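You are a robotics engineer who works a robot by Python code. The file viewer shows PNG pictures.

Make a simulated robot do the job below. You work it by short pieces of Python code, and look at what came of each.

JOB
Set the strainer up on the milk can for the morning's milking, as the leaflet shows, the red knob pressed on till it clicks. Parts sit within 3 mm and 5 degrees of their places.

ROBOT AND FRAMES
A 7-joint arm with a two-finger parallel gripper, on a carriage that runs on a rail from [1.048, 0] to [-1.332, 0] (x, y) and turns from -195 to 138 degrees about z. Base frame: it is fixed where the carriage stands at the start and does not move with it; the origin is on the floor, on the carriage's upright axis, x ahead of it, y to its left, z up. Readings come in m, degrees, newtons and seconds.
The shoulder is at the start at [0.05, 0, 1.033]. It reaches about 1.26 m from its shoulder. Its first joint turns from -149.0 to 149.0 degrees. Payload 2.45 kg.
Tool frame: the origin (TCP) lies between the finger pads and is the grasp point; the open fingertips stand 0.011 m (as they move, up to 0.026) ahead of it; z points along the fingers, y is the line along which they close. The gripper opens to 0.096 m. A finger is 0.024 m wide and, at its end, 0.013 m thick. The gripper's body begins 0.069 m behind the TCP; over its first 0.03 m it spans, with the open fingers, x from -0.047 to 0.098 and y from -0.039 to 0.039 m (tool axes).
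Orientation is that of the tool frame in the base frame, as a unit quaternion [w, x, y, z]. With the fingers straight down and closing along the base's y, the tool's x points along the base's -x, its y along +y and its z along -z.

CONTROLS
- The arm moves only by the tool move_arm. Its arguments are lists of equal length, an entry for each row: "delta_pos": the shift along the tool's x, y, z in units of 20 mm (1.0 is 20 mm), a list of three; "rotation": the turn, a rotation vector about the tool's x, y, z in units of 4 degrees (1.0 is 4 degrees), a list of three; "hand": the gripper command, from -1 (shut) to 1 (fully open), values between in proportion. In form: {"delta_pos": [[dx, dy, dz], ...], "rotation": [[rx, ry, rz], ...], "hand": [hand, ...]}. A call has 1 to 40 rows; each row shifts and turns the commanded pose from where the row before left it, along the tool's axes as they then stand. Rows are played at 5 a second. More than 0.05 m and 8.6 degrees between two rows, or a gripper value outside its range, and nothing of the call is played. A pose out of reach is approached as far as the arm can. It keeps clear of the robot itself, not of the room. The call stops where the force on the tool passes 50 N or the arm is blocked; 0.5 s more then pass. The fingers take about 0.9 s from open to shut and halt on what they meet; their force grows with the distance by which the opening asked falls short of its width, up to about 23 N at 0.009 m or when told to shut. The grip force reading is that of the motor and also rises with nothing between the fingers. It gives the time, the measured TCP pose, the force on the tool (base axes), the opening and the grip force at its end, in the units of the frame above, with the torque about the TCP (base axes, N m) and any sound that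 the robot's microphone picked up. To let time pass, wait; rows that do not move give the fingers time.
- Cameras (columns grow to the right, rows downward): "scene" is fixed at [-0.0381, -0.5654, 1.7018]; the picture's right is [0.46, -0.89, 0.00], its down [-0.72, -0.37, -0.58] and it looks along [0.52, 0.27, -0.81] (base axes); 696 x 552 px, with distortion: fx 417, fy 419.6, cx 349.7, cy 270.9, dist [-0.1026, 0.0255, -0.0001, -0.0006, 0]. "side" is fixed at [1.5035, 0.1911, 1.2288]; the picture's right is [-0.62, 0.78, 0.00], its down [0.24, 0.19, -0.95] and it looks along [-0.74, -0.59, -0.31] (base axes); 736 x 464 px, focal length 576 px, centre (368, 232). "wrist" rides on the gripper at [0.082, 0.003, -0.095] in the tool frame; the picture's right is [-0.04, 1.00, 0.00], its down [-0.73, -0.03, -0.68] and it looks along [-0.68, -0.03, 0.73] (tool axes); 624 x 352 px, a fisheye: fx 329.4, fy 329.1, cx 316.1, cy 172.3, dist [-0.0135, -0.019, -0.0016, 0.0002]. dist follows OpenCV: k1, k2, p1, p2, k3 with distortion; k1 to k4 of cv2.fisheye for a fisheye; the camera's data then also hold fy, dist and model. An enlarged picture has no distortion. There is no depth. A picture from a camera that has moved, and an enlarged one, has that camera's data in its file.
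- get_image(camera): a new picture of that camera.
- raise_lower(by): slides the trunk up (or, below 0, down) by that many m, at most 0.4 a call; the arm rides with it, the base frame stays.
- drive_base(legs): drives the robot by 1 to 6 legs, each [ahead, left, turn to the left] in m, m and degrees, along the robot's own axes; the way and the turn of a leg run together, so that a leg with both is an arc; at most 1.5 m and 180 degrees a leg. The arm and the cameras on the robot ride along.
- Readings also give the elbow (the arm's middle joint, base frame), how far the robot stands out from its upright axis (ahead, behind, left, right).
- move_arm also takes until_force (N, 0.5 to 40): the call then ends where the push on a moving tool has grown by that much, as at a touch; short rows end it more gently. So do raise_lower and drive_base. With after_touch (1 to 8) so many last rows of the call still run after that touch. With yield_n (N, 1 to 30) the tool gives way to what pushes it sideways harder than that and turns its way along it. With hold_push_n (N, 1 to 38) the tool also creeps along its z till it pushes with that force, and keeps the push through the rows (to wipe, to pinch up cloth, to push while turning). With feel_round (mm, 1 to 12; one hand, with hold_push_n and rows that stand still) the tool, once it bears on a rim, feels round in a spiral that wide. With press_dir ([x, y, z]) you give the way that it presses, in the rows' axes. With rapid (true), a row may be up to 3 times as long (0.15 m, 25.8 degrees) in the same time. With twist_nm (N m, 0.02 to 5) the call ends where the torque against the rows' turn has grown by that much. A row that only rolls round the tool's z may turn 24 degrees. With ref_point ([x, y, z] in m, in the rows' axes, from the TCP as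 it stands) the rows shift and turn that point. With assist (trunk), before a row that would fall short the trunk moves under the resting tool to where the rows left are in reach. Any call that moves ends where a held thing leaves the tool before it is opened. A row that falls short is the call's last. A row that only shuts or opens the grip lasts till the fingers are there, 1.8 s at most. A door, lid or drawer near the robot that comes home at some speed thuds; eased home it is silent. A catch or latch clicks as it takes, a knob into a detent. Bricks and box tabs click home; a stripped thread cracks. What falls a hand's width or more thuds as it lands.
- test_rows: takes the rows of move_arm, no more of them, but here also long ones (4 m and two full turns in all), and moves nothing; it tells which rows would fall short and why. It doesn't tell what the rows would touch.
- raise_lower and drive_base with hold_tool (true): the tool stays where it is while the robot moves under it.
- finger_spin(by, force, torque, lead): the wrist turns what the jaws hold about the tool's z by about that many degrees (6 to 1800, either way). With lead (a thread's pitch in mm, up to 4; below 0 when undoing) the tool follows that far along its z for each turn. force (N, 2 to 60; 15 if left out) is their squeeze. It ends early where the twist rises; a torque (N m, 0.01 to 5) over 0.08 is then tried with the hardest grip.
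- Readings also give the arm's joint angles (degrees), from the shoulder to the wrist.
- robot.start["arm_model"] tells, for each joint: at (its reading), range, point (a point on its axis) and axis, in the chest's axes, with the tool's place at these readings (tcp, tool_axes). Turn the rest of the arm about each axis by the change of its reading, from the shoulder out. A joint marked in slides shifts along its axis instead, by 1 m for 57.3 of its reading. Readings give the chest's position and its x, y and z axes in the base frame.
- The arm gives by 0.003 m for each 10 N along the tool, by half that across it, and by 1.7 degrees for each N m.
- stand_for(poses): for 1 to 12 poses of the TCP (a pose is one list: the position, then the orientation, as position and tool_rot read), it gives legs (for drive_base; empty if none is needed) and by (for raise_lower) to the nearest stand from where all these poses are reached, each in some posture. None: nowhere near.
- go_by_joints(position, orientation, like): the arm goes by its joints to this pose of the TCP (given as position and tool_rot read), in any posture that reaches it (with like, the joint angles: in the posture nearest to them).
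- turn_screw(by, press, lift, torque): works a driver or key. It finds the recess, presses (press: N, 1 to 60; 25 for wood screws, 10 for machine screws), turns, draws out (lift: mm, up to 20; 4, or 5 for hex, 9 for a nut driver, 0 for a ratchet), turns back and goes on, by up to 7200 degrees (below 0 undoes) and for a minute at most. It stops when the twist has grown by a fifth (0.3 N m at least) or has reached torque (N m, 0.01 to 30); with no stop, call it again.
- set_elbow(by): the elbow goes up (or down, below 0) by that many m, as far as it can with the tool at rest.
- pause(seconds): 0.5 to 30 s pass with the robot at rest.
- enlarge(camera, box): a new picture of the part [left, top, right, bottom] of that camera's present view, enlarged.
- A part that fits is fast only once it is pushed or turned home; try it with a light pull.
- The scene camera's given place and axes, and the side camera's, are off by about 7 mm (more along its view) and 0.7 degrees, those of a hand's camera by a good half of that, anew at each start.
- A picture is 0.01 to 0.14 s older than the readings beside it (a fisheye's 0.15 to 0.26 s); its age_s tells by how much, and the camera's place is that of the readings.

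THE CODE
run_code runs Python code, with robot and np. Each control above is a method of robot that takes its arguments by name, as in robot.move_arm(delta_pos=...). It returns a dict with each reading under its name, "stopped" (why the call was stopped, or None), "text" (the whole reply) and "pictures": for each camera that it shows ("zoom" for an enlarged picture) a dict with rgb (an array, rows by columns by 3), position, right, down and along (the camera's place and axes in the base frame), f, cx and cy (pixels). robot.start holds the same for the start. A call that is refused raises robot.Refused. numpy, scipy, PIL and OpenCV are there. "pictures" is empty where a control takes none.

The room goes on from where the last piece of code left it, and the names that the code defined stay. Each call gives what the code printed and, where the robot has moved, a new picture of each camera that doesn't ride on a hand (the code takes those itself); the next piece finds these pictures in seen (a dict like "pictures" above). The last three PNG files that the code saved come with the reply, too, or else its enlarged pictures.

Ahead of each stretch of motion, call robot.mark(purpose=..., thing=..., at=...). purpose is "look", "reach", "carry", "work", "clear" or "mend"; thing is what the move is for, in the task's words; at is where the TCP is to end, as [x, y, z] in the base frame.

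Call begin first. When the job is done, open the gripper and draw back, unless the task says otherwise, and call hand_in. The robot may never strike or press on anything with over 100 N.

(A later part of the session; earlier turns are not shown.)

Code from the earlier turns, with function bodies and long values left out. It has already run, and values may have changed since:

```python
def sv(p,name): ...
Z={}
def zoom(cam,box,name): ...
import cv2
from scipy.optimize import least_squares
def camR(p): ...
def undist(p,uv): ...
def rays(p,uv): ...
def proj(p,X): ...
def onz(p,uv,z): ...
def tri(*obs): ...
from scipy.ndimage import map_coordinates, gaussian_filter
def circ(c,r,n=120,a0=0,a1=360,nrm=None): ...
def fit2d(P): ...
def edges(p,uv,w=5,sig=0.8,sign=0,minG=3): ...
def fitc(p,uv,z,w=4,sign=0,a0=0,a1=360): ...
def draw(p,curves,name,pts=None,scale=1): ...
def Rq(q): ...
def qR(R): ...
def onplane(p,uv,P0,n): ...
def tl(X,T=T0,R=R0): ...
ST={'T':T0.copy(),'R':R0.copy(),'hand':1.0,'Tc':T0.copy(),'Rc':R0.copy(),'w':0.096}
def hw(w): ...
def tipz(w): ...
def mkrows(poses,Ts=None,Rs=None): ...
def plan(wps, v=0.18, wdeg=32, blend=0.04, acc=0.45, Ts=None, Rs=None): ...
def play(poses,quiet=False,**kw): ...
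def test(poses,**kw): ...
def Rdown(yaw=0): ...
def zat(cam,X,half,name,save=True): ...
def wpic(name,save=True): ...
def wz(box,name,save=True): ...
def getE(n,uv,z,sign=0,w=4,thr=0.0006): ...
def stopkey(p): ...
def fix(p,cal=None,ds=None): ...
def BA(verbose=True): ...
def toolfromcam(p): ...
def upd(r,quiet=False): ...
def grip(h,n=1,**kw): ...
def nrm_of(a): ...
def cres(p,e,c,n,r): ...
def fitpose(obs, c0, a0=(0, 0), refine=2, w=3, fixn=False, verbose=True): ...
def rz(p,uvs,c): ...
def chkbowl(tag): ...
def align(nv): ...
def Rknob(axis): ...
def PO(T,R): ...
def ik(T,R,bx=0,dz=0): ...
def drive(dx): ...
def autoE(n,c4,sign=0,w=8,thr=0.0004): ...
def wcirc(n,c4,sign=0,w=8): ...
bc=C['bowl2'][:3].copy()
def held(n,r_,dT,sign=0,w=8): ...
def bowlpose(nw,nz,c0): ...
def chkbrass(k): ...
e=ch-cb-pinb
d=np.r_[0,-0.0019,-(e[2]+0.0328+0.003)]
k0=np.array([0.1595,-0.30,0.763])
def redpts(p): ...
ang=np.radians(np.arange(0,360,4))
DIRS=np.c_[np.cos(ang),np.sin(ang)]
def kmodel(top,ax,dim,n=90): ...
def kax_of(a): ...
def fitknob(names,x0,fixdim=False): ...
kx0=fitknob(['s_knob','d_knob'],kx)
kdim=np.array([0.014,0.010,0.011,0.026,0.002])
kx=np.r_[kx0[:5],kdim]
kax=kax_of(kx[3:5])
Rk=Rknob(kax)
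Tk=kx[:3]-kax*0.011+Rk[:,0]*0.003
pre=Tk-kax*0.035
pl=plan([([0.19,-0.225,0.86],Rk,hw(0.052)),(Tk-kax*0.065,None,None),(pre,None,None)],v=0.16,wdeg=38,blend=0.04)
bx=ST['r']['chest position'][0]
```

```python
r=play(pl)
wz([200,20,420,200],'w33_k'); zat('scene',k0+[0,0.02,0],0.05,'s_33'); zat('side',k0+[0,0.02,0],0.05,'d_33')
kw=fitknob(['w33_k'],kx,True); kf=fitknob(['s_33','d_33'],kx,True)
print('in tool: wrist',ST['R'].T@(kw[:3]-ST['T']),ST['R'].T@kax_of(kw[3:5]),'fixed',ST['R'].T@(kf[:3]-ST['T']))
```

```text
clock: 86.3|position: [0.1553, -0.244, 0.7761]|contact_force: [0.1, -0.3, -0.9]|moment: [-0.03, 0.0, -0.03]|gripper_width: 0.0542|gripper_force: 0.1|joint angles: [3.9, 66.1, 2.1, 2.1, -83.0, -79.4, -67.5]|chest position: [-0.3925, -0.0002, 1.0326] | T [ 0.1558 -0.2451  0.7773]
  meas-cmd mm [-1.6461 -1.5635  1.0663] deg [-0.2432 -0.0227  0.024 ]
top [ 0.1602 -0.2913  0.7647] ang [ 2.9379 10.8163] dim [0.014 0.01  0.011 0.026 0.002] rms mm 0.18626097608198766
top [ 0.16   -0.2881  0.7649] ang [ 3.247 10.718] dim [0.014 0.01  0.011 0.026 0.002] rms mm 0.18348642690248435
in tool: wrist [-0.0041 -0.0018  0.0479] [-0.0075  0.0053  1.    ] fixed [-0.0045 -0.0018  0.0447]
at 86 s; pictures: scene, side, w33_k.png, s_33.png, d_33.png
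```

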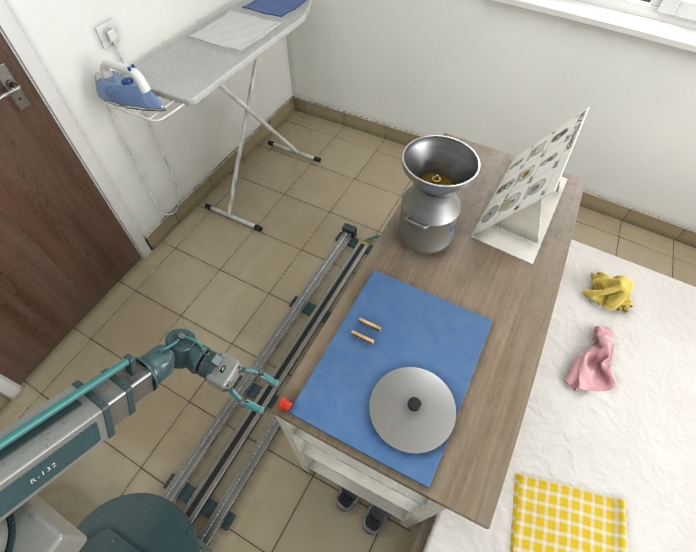

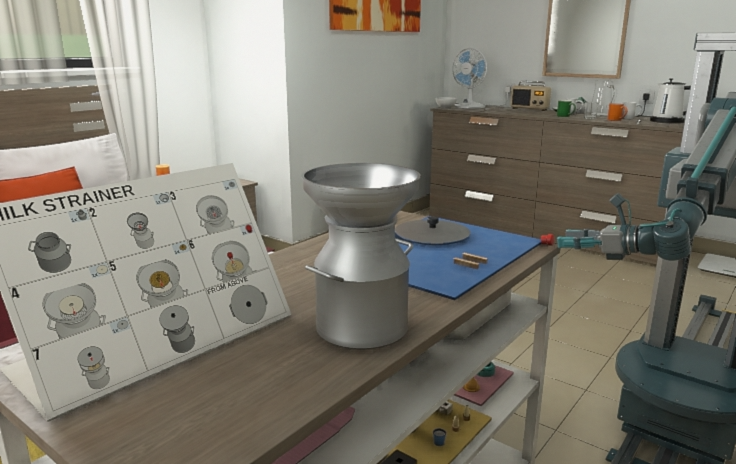

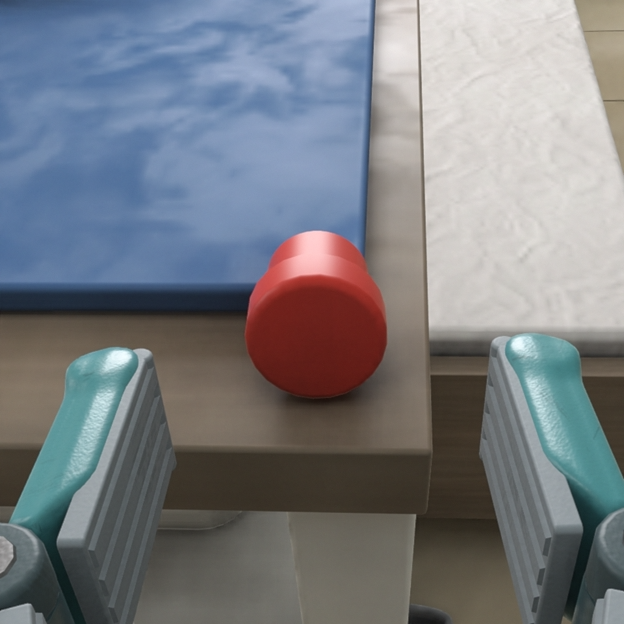

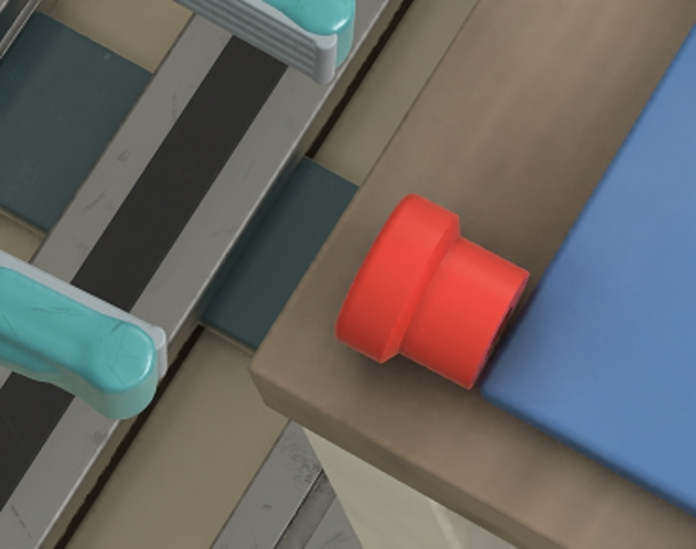

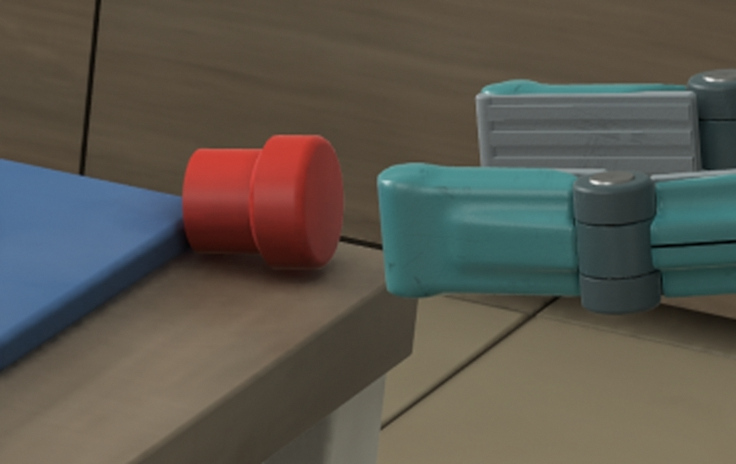

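```python
d=ST['R']@np.array([-0.001,-0.0016,0.036])
r=play(plan([(ST['Tc']+d,None,hw(0.044))],v=0.025),until_force=3)
wz([200,20,420,200],'w34_k',False)
kw=fitknob(['w34_k'],kx,True); kt=ST['R'].T@(kw[:3]-ST['T']); print(kt,ST['R'].T@kax_of(kw[3:5]))
if not r['stopped'] and abs(kt[1])<0.002 and abs(kt[0]+0.003)<0.003 and abs(kt[2]-0.011)<0.004:
    r=play([(ST['Tc'],ST['Rc'],hw(0.033)),(ST['Tc'],ST['Rc'],-1)])
wz([200,20,420,200],'w35_k'); zat('scene',k0+[0,0.02,0],0.05,'s_35'); zat('side',k0+[0,0.02,0],0.05,'d_35')
```

```text
clock: 88.6|position: [0.1609, -0.2803, 0.7685]|contact_force: [0.5, 0.7, 0.3]|moment: [-0.01, -0.01, 0.0]|gripper_width: 0.0429|gripper_force: 0.0|joint angles: [8.0, 65.7, 2.4, 2.4, -84.7, -75.6, -67.5]|chest position: [-0.3925, -0.0002, 1.0326] | T [ 0.1604 -0.2815  0.7695]
  meas-cmd mm [-0.6324 -2.8455  0.6804] deg [0.0105 0.0841 0.0177]
top [ 0.1608 -0.2909  0.7644] ang [2.9335 9.3296] dim [0.014 0.01  0.011 0.026 0.002] rms mm 0.13317604728861535
[-0.0033  0.0001  0.0103] [0.0229 0.0051 0.9997]
clock: 89.6|position: [0.1609, -0.2803, 0.7684]|contact_force: [0.3, -0.5, -0.1]|mean force: [-0.18, 0.03, -0.11]|moment: [0.02, 0.0, 0.0]|gripper_width: 0.0277|gripper_force: 23.2|joint angles: [8.0, 65.7, 2.4, 2.4, -84.7, -75.6, -67.5]|chest position: [-0.3924, -0.0002, 1.0326] | T [ 0.1604 -0.2815  0.7694]
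  meas-cmd mm [-0.6322 -2.8274  0.5661] deg [0.0208 0.086  0.0203]
at 90 s; pictures: scene, side, w35_k.png, s_35.png, d_35.png
```

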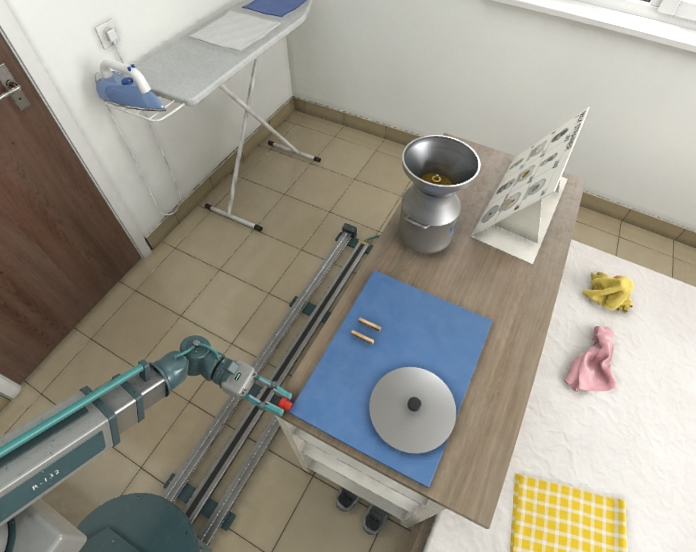

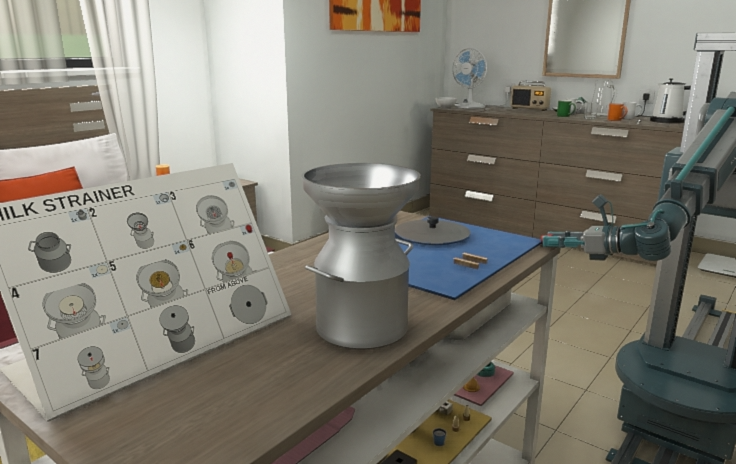

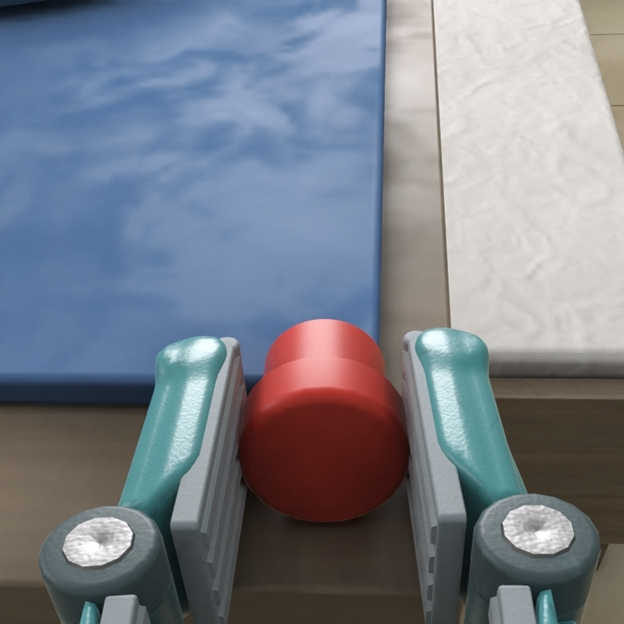

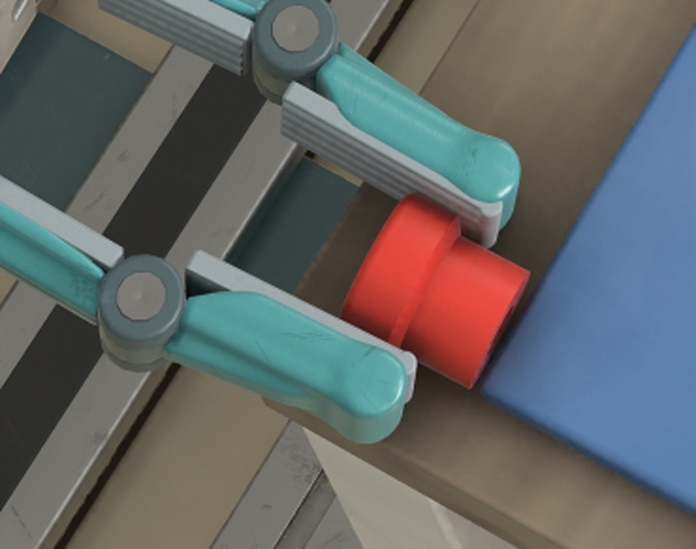

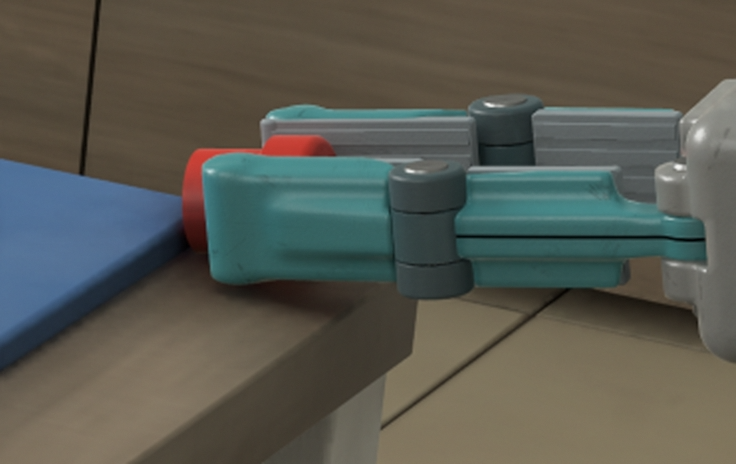

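```python
kw=fitknob(['w35_k'],kw,True); kT=ST['R'].T@(kw[:3]-ST['T']); kA=ST['R'].T@kax_of(kw[3:5]); print(kT,kA,'by table',ST['R'].T@kax)
robot.mark(purpose='carry',thing='red knob',at=[0.7885,-0.388,1.015])
pl=plan([(ST['Tc']+[0.003,0.012,0.07],None,None),([0.505,-0.387,1.10],Rdown(),None)],v=0.16,wdeg=36,blend=0.03,acc=0.35); test(pl)
r=play(pl)
wz([200,20,420,200],'w36_k',False)
dk=np.abs(redpts(Z['w36_k']).mean(0)-redpts(Z['w35_k']).mean(0)); print('knob shift px',dk)
assert dk.max()<15 and not r['stopped']
drive(0.28)
wz([200,0,420,190],'w37_k'); zat('scene',ST['T']+[0,0,-0.015],0.045,'s_37'); zat('side',ST['T']+[0,0,-0.015],0.035,'d_37')
```

```text
top [ 0.161  -0.2912  0.7632] ang [2.866  7.2428] dim [0.014 0.01  0.011 0.026 0.002] rms mm 0.16911800902016488
[-0.0042 -0.0001  0.0108] [0.0595 0.0063 0.9982] by table [0.0004 0.0001 1.    ]
21 rows: every row is in reach
clock: 94.4|position: [0.5035, -0.3873, 1.1016]|contact_force: [0.6, 0.2, 0.2]|moment: [0.01, 0.0, 0.0]|gripper_width: 0.0277|gripper_force: 23.2|joint angles: [24.7, 106.9, 14.7, 14.7, 0.0, -106.8, -24.6]|chest position: [-0.3924, -0.0002, 1.0326] | T [ 0.5056 -0.3864  1.1005]
  meas-cmd mm [0.6499 0.5945 0.4593] deg [-0.0247  0.029  -0.0448]
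knob shift px [ 2.8783 14.3608]
clock: 96.6|position: [0.7888, -0.3864, 1.0991]|contact_force: [0.3, 0.1, 0.0]|moment: [0.0, -0.02, -0.01]|gripper_width: 0.0277|gripper_force: 23.5|joint angles: [24.7, 107.0, 14.7, 14.7, 0.0, -106.8, -24.7]|chest position: [-0.1085, -0.0001, 1.0336] | T [ 0.7884 -0.3852  1.0997]
['robot x, y, heading: [-0.1116, -0.0002, 0.0]']
at 97 s; pictures: scene, side, w37_k.png, s_37.png, d_37.png
```

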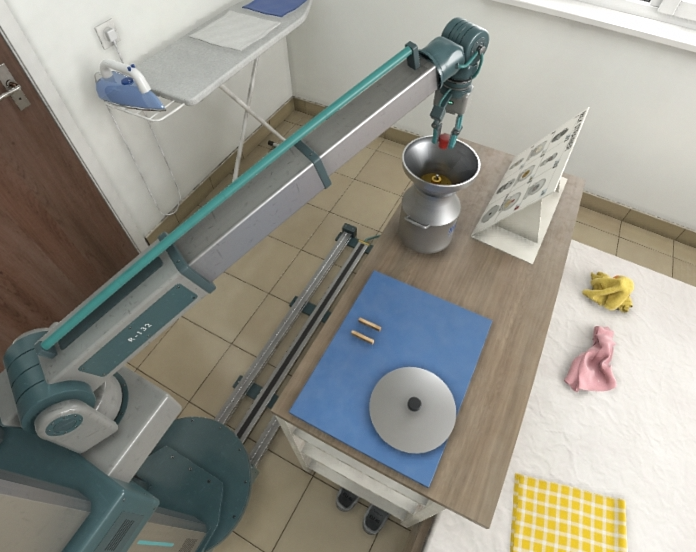

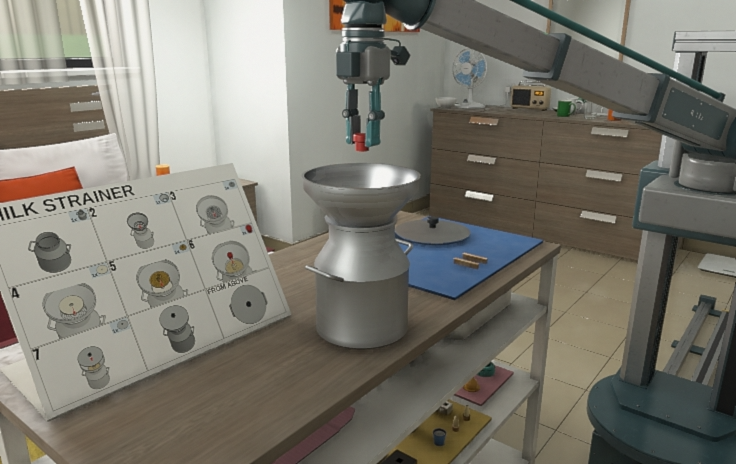

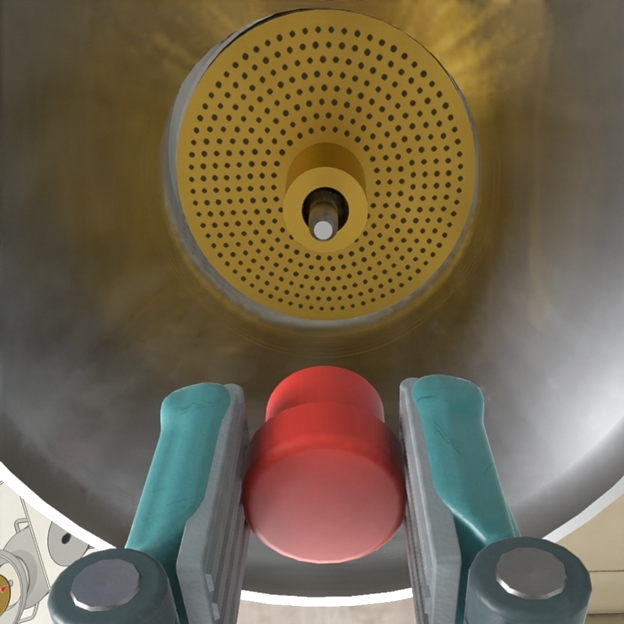

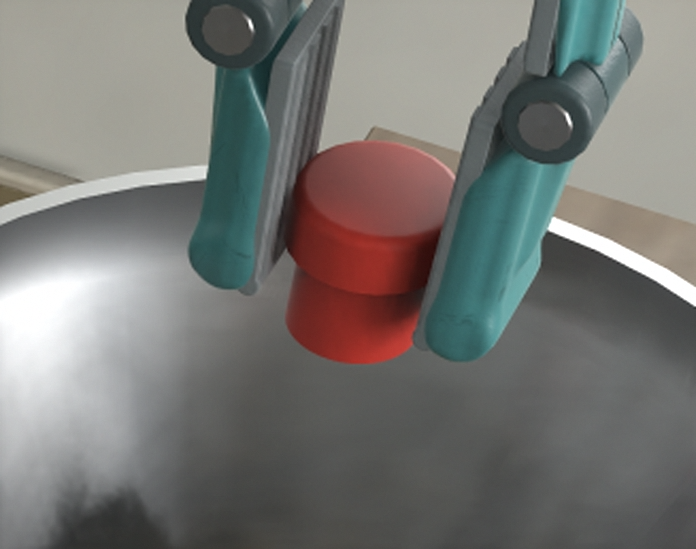

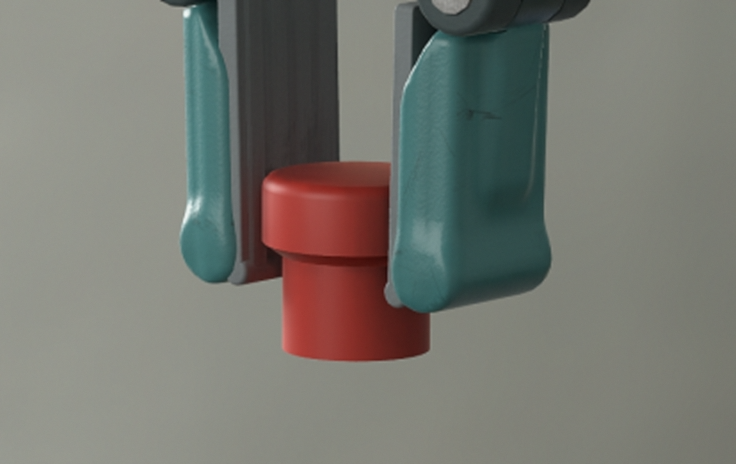

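```python
def knobheld(n,kT0):
    p=fix(Z[n]); T,R=Z[n]['T'],Z[n]['R']; ng=-R[:,2]
    c_,n_,_=fitpose([(n,None,0.011,-0.026,0,115,245),(n,None,0.0135,-0.0006,0,-55,55),(n,None,0.014,-0.010,0,105,128),(n,None,0.014,-0.010,0,232,255)],T+R@kT0,(-ng[1],ng[0]),w=5,refine=3,fixn=True)
    return R.T@(c_-T)
kT=knobheld('w37_k',np.array([-0.0028,0,0.0103])); print('kT',kT, knobheld('w36_k',kT))
def pinpos(n,c0,arc=(0,360)):
    cbr,_,_=fitpose([(n,None,0.045,0,0,*arc)],c0,w=8,refine=3,fixn=True); return cbr
cbr=pinpos('w37_k',np.array([0.7912,-0.3873,0.9408]),(-140,140))
pin37=onz(fix(Z['w37_k']),[(323,230.5)],cbr[2]+0.033)[0]; print('pin',pin37,'pin-brass',pin37-cbr)
wz([20,0,610,352],'w37_bowl',False); cb37,_=wcirc('w37_bowl',np.r_[bc,0.0919],1); print('pin-bowl',pin37-cb37,'brass-bowl',cbr-cb37)
p=fix(Z['d_37']); kb=ST['T']+ST['R']@(kT+[0,0,0.026]); print('side check',proj(p,kb),'seen (356,349)', 'tips',proj(p,[ST['T']+ST['R']@[-0.011,s*0.0148,0.0263] for s in(-1,1)]),'seen (237,285),(394,307)')
tgt=pin37+[0,0,0.007]-ST['R']@(kT+[0,0,0.026]); d=tgt-ST['T']; print(d)
r=play(plan([(ST['Tc']+d*[1,1,0.3],None,None),(ST['Tc']+d,None,None)],v=0.08,blend=0.01,acc=0.25))
wz([200,20,420,200],'w38_k'); zat('scene',pin37+[0,0,0.01],0.045,'s_38'); wz([20,0,610,352],'w38_bowl',False)
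cbr2=pinpos('w38_k',cbr,(50,310)); cb38,_=wcirc('w38_bowl',np.r_[bc,0.0919],1,w=12)
kb=ST['T']+ST['R']@(kT+[0,0,0.026]); print('knob-pin via brass',kb-(cbr2+pin37-cbr),'via bowl',kb-(cb38+pin37-cb37))
```

```text
c [ 0.7902 -0.3851  1.0905] n [-0.0021 -0.0001  1.    ] tilt 0.12 res mm [(120, 0.04), (120, 0.04), (77, 0.08), (87, 0.08)]
c [ 0.5075 -0.3863  1.0912] n [0.0005 0.0004 1.    ] tilt 0.04 res mm [(120, 0.04), (86, 0.04), (95, 0.04), (105, 0.12)]
kT [-0.0018  0.0002  0.0092] [-0.0019  0.0001  0.0093]
c [ 0.7917 -0.3854  0.9396] n [-0. -0.  1.] tilt 0.0 res mm [(117, 0.06)]
pin [ 0.7924 -0.386   0.9726] pin-brass [ 0.0007 -0.0006  0.033 ]
w37_bowl 1.0254 [ 0.7905 -0.3871  0.0912] 2e-05 98
pin-bowl [ 0.0012  0.0012 -0.0515] brass-bowl [ 0.0005  0.0018 -0.0845]
side check [[363.5807 351.6663]] seen (356,349) tips [[246.8251 289.7802]
 [402.3316 311.0503]] seen (237,285),(394,307)
[ 0.0022 -0.0009 -0.0848]
clock: 98.5|position: [0.7914, -0.3884, 1.0138]|contact_force: [0.3, -0.9, 0.5]|moment: [0.01, -0.01, 0.0]|gripper_width: 0.0277|gripper_force: 23.0|joint angles: [24.7, 102.0, 14.1, 14.1, 0.0, -101.8, -24.7]|chest position: [-0.1081, -0.0, 1.0336] | T [ 0.7907 -0.3879  1.0147]
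  meas-cmd mm [ 0.1228 -1.6902 -0.1631] deg [-0.1136  0.0083 -0.1001]
c [ 0.7906 -0.3866  0.9405] n [ 0. -0.  1.] tilt 0.0 res mm [(68, 0.19)]
w38_bowl 1.0254 [ 0.7877 -0.3887  0.0898] 6e-05 95
knob-pin via brass [ 0.0012 -0.0005  0.0059] via bowl [ 0.0016 -0.0001  0.0074]
at 98 s; pictures: scene, side, w38_k.png, s_38.png
```

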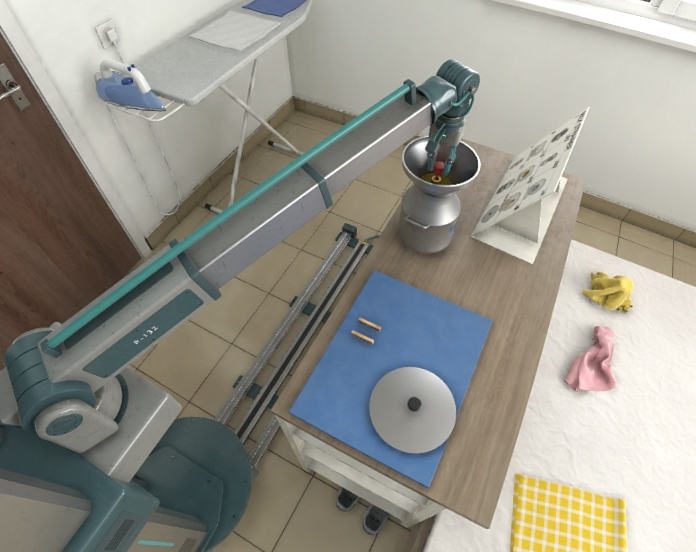

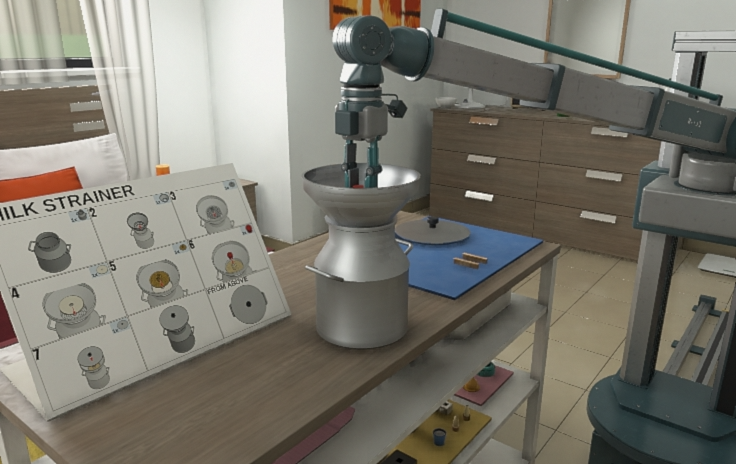

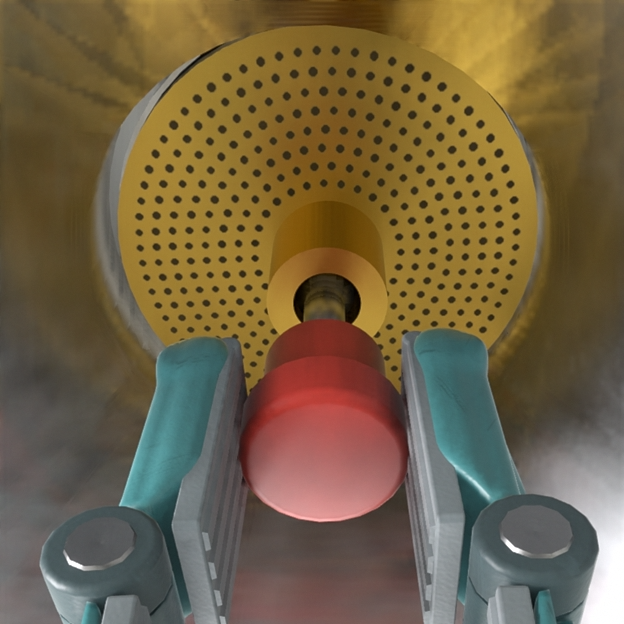

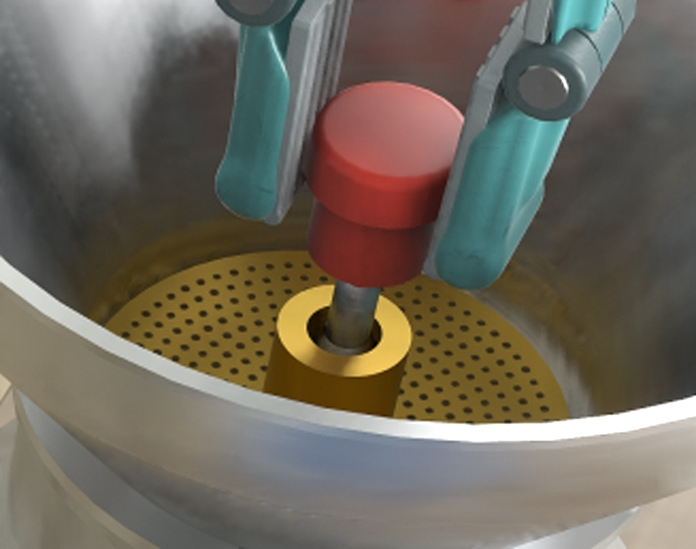

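```python
pb=pin37-cbr
def chkknob(k):
    wz([200,20,420,200],f'w{k}_k'); zat('scene',pin37+[0,0,0.005],0.045,f's_{k}'); wz([20,0,610,352],f'w{k}_bowl',False)
    kT2=knobheld(f'w{k}_k',kT); cbr2=pinpos(f'w{k}_k',cbr+[-0.0005,-0.001,0.001],(50,310)); cb_,_=wcirc(f'w{k}_bowl',np.r_[bc,0.0919],1,w=12)
    kb=ST['T']+ST['R']@(kT2+[0,0,0.026]); print('kT',kT2,'knob-pin via brass',kb-(cbr2+pb),'via bowl',kb-(cb_+pin37-cb37)); return kb-(cb_+pin37-cb37)
d=np.array([-0.0013,0.0002,-0.019])
r=play(plan([(ST['Tc']+d*[1,1,0.15],None,None),(ST['Tc']+d,None,None)],v=0.010,blend=0.0015),until_force=4)
e=chkknob(39)
```

```text
clock: 100.9|position: [0.7907, -0.3885, 0.9976]|contact_force: [-1.0, -1.3, 2.9]|moment: [-0.05, 0.0, -0.04]|gripper_width: 0.0277|gripper_force: 22.7|joint angles: [24.7, 101.0, 14.0, 14.0, -0.1, -100.8, -24.7]|chest position: [-0.1084, 0.0001, 1.0336] | T [ 0.79   -0.3869  0.9977]
  meas-cmd mm [ 0.7207 -0.9546  1.8341] deg [-0.1221  0.0105 -0.0658]
c [ 0.7917 -0.3868  0.9885] n [-0.0019  0.002   1.    ] tilt 0.16 res mm [(120, 0.0), (120, 0.04), (83, 0.08), (107, 0.04)]
c [ 0.7909 -0.3866  0.9403] n [-0. -0.  1.] tilt 0.0 res mm [(89, 0.06)]
w39_bowl 1.0254 [ 0.7901 -0.3881  0.0916] 4e-05 94
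kT [-0.0017  0.0001  0.0091] knob-pin via brass [ 0.0003  0.0004 -0.0108] via bowl [ 0.0002  0.0001 -0.0112]
at 101 s; pictures: scene, side, w39_k.png, s_39.png
```

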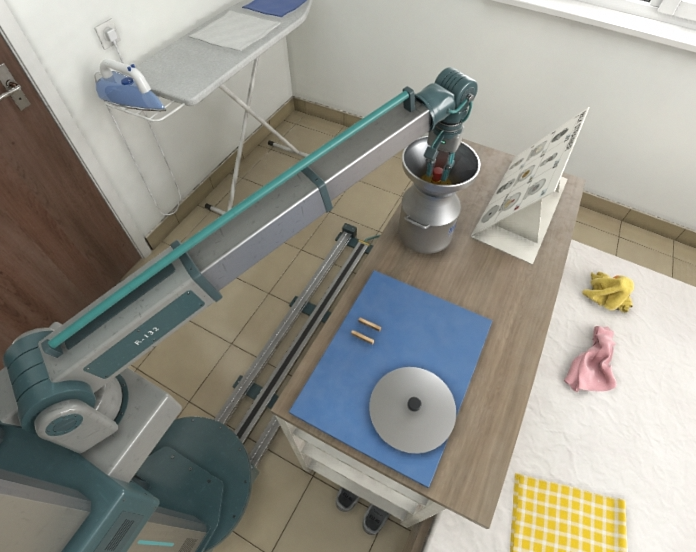

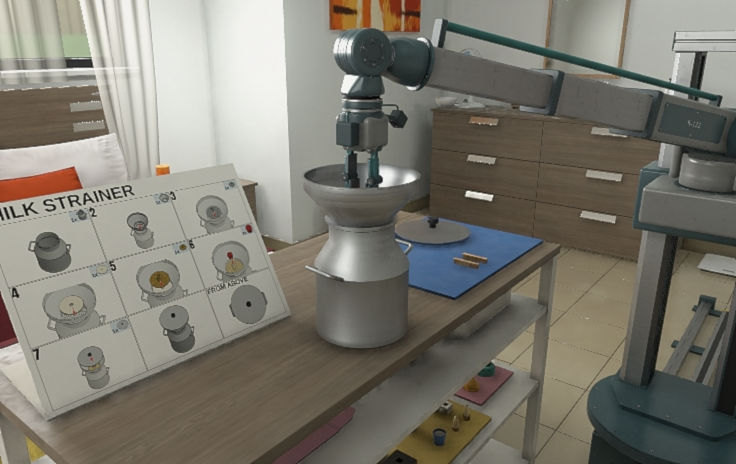

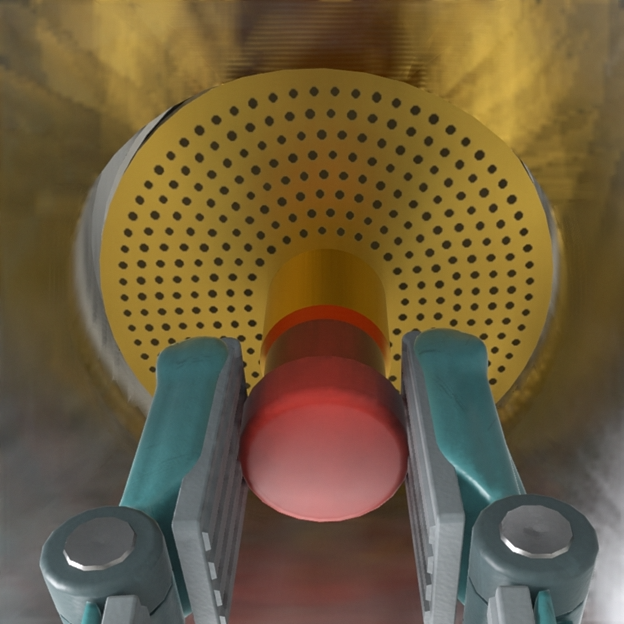

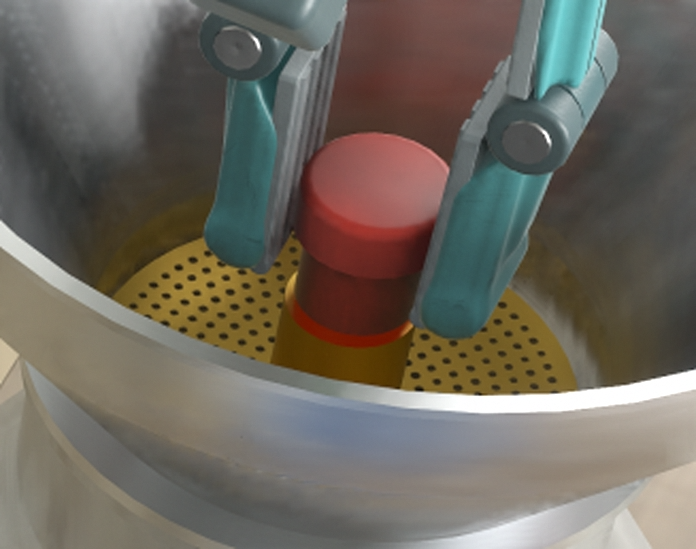

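```python
robot.mark(purpose='work',thing='red knob',at=(ST['T']+[0,0,-0.002]).tolist())
Tc_touch=ST['Tc'].copy()
r=play([(Tc_touch+[0,0,-0.001*(i+1)],ST['Rc'],-1) for i in range(6)],until_force=18)
print(r['text'])
e=chkknob(40)
```

```text
clock: 102.4|position: [0.7905, -0.3891, 0.9949]|contact_force: [1.1, -0.5, 12.4]|moment: [0.16, -0.05, 0.01]|gripper_width: 0.0277|gripper_force: 22.8|joint angles: [24.8, 100.9, 14.0, 14.0, 0.2, -100.7, -24.8]|chest position: [-0.1089, 0.0003, 1.0337]|heard: snap | T [ 0.7887 -0.3872  0.9974]
  meas-cmd mm [-0.553  -1.1855  7.61  ] deg [ 0.059  -0.1857 -0.0176]
clock: 102.4
position: [0.7905, -0.3891, 0.9949]
tool_rot: [0.003, -0.001, 1.0, 0.0]
contact_force: [1.1, -0.5, 12.4]
moment: [0.16, -0.05, 0.01]
gripper_width: 0.0277
gripper_force: 22.8
joint angles: [24.8, 100.9, 14.0, 14.0, 0.2, -100.7, -24.8]
elbow: [0.6998, -0.3456, 1.1924]
joints allow a turn about the tool's z of: [190.0, -140.0]
trunk travel left (down, up): [-0.538, 0.172]
robot x, y, heading: [-0.1111, -0.0002, 0.0]
stands out: [1.366, 1.435, 0.254, 0.44]
chest position: [-0.1089, 0.0003, 1.0337]
chest axes: [[1.0, 0.0026, 0.0009], [-0.0026, 1.0, -0.0004], [-0.0009, 0.0004, 1.0]]
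heard: snap
c [ 0.7905 -0.387   0.9883] n [-0.0053 -0.0011  1.    ] tilt 0.31 res mm [(120, 0.0), (120, 0.04), (77, 0.08), (120, 0.04)]
c [ 0.7901 -0.3864  0.9412] n [-0. -0.  1.] tilt 0.0 res mm [(92, 0.05)]
w40_bowl 1.0254 [ 0.7904 -0.3881  0.0929] 5e-05 96
kT [-0.0017  0.0001  0.0091] knob-pin via brass [-0.0001  0.     -0.0118] via bowl [-0.     -0.0001 -0.0122]
at 102 s; pictures: scene, side, w40_k.png, s_40.png
```

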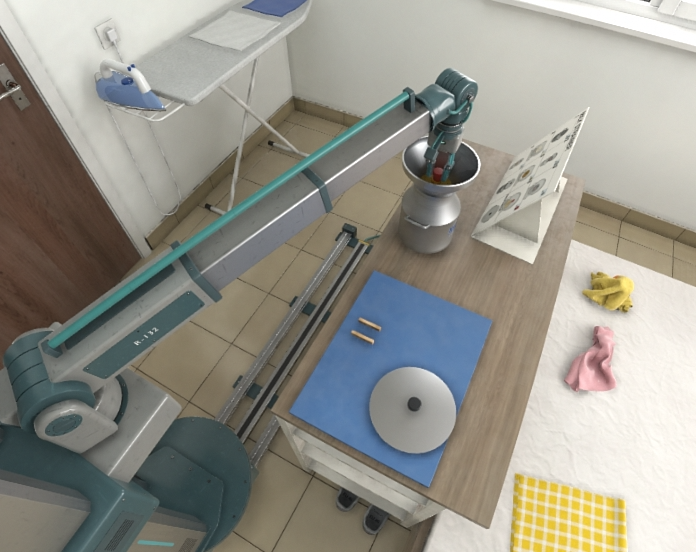

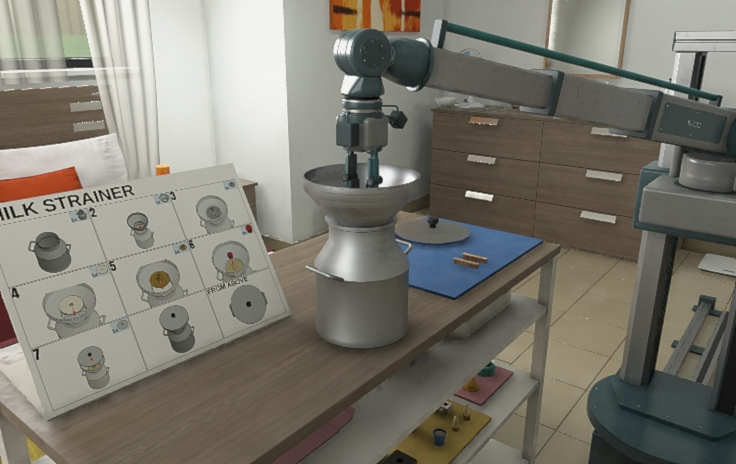

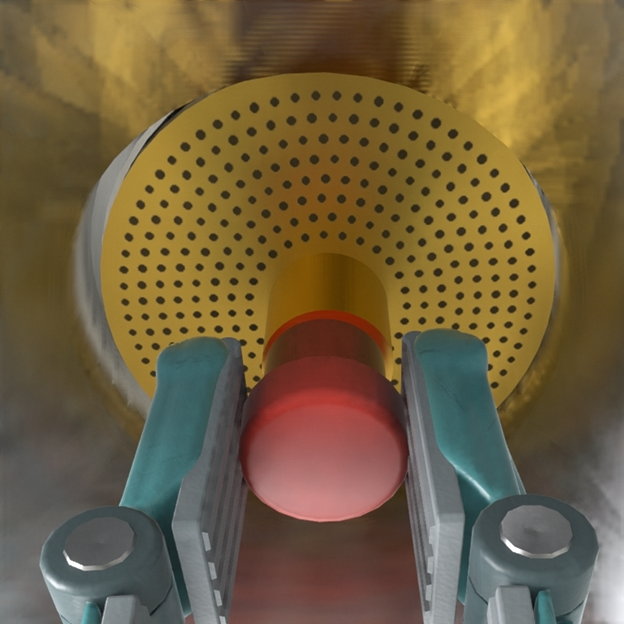

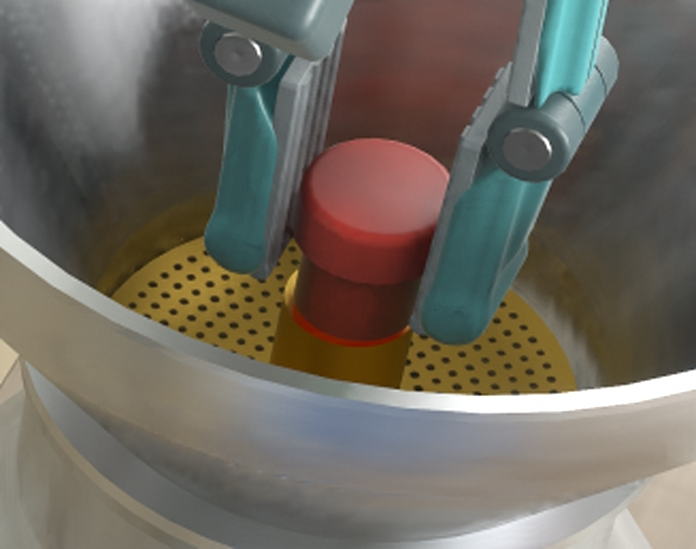

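```python
r=play(plan([(Tc_touch+[0,-0.0005,0.004],None,None)],v=0.012))
e=chkknob(41)
```

```text
clock: 104.2|position: [0.7907, -0.388, 0.9994]|contact_force: [-0.5, -0.5, -1.1]|moment: [-0.01, 0.0, -0.01]|gripper_width: 0.0277|gripper_force: 22.6|joint angles: [24.7, 101.1, 14.0, 14.0, -0.1, -101.0, -24.7]|chest position: [-0.108, -0.0, 1.0336] | T [ 0.7884 -0.3866  0.9997]
  meas-cmd mm [-0.8977 -0.1446 -0.1721] deg [-0.0711  0.0825 -0.048 ]
c [ 0.7901 -0.3865  0.9906] n [-0.0006  0.0012  1.    ] tilt 0.08 res mm [(120, 0.04), (120, 0.04), (78, 0.09), (120, 0.04)]
c [ 0.7895 -0.386   0.9434] n [ 0. -0.  1.] tilt 0.0 res mm [(103, 0.04)]
w41_bowl 1.0254 [ 0.7892 -0.3876  0.0923] 8e-05 86
kT [-0.0017  0.0001  0.0091] knob-pin via brass [-0.      0.0001 -0.0118] via bowl [-0.     -0.0001 -0.0096]
at 104 s; pictures: scene, side, w41_k.png, s_41.png
```

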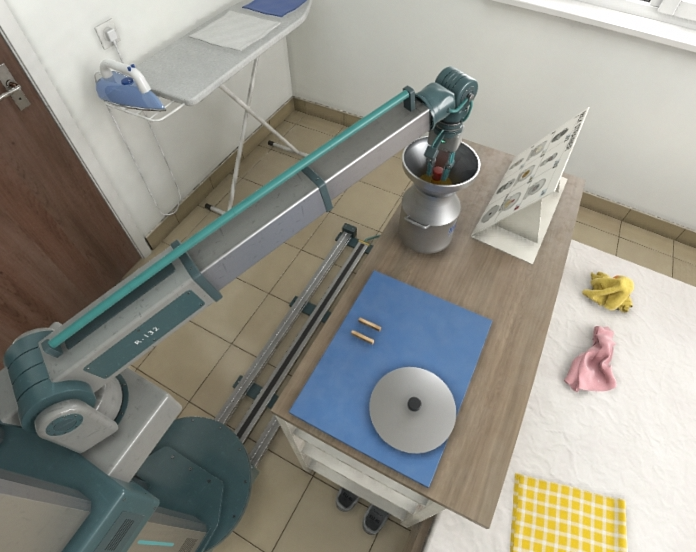

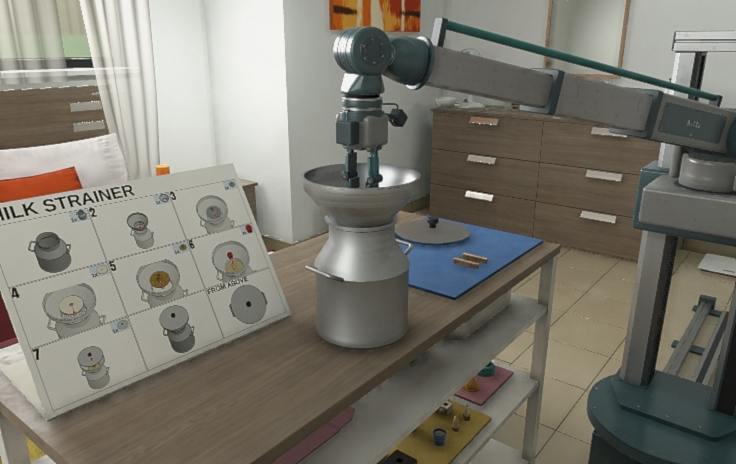

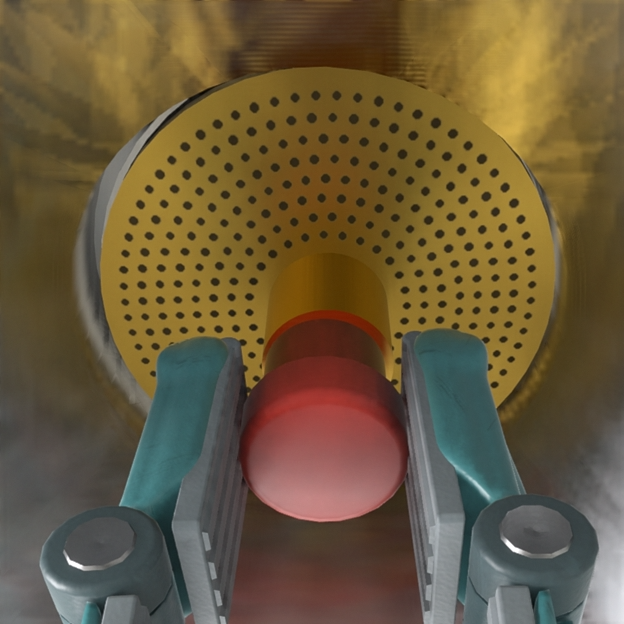

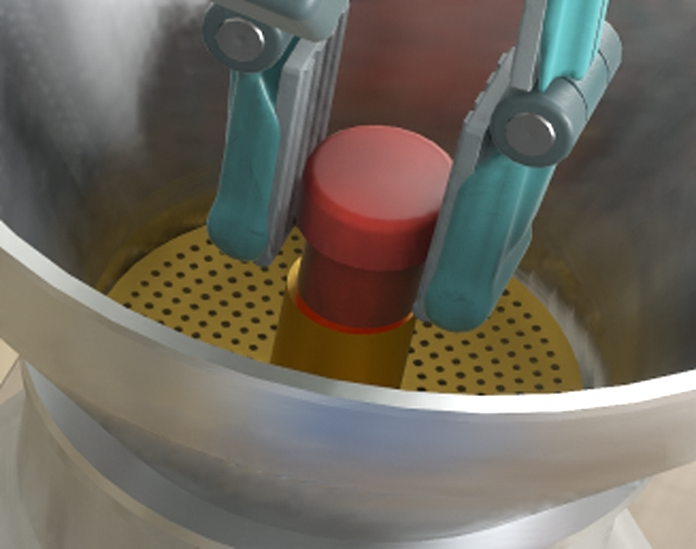

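```python
r=play(plan([(ST['Tc']+[-0.0007,-0.0005,-0.001],None,None),(ST['Tc']+[-0.0007,-0.0005,-0.0038],None,None)],v=0.008,blend=0.001),until_force=3)
e=chkknob(42); print('knob-bowl',e+pin37-cb37)
```

```text
clock: 106.1|position: [0.7899, -0.3893, 0.9964]|contact_force: [1.1, 0.0, 0.3]|moment: [0.1, -0.02, 0.02]|gripper_width: 0.0277|gripper_force: 22.5|joint angles: [24.9, 101.0, 14.0, 14.0, 0.1, -100.8, -24.8]|chest position: [-0.1081, -0.0, 1.0335]|stopped in row 3: the force on the tool changed by as much as was asked; the commanded pose now lies on the row's line, as far along as the tool got | T [ 0.7885 -0.388   0.9975]
STOPPED stopped in row 3: the force on the tool changed by as much as was asked; the commanded pose now lies on the row's line, as far along as the tool got
  meas-cmd mm [0. 0. 0.] deg [0. 0. 0.]
c [ 0.7903 -0.3878  0.9884] n [-0.0024 -0.0011  1.    ] tilt 0.15 res mm [(120, 0.04), (120, 0.04), (76, 0.08), (119, 0.04)]
c [ 0.7898 -0.3871  0.9411] n [ 0. -0.  1.] tilt 0.0 res mm [(93, 0.05)]
w42_bowl 1.0254 [ 0.7905 -0.3879  0.0928] 7e-05 87
kT [-0.0017  0.0001  0.0091] knob-pin via brass [-0.0002  0.     -0.0118] via bowl [-0.0005 -0.0011 -0.0122]
knob-bowl [ 0.0007  0.0001 -0.0637]
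at 106 s; pictures: scene, side, w42_k.png, s_42.png
```

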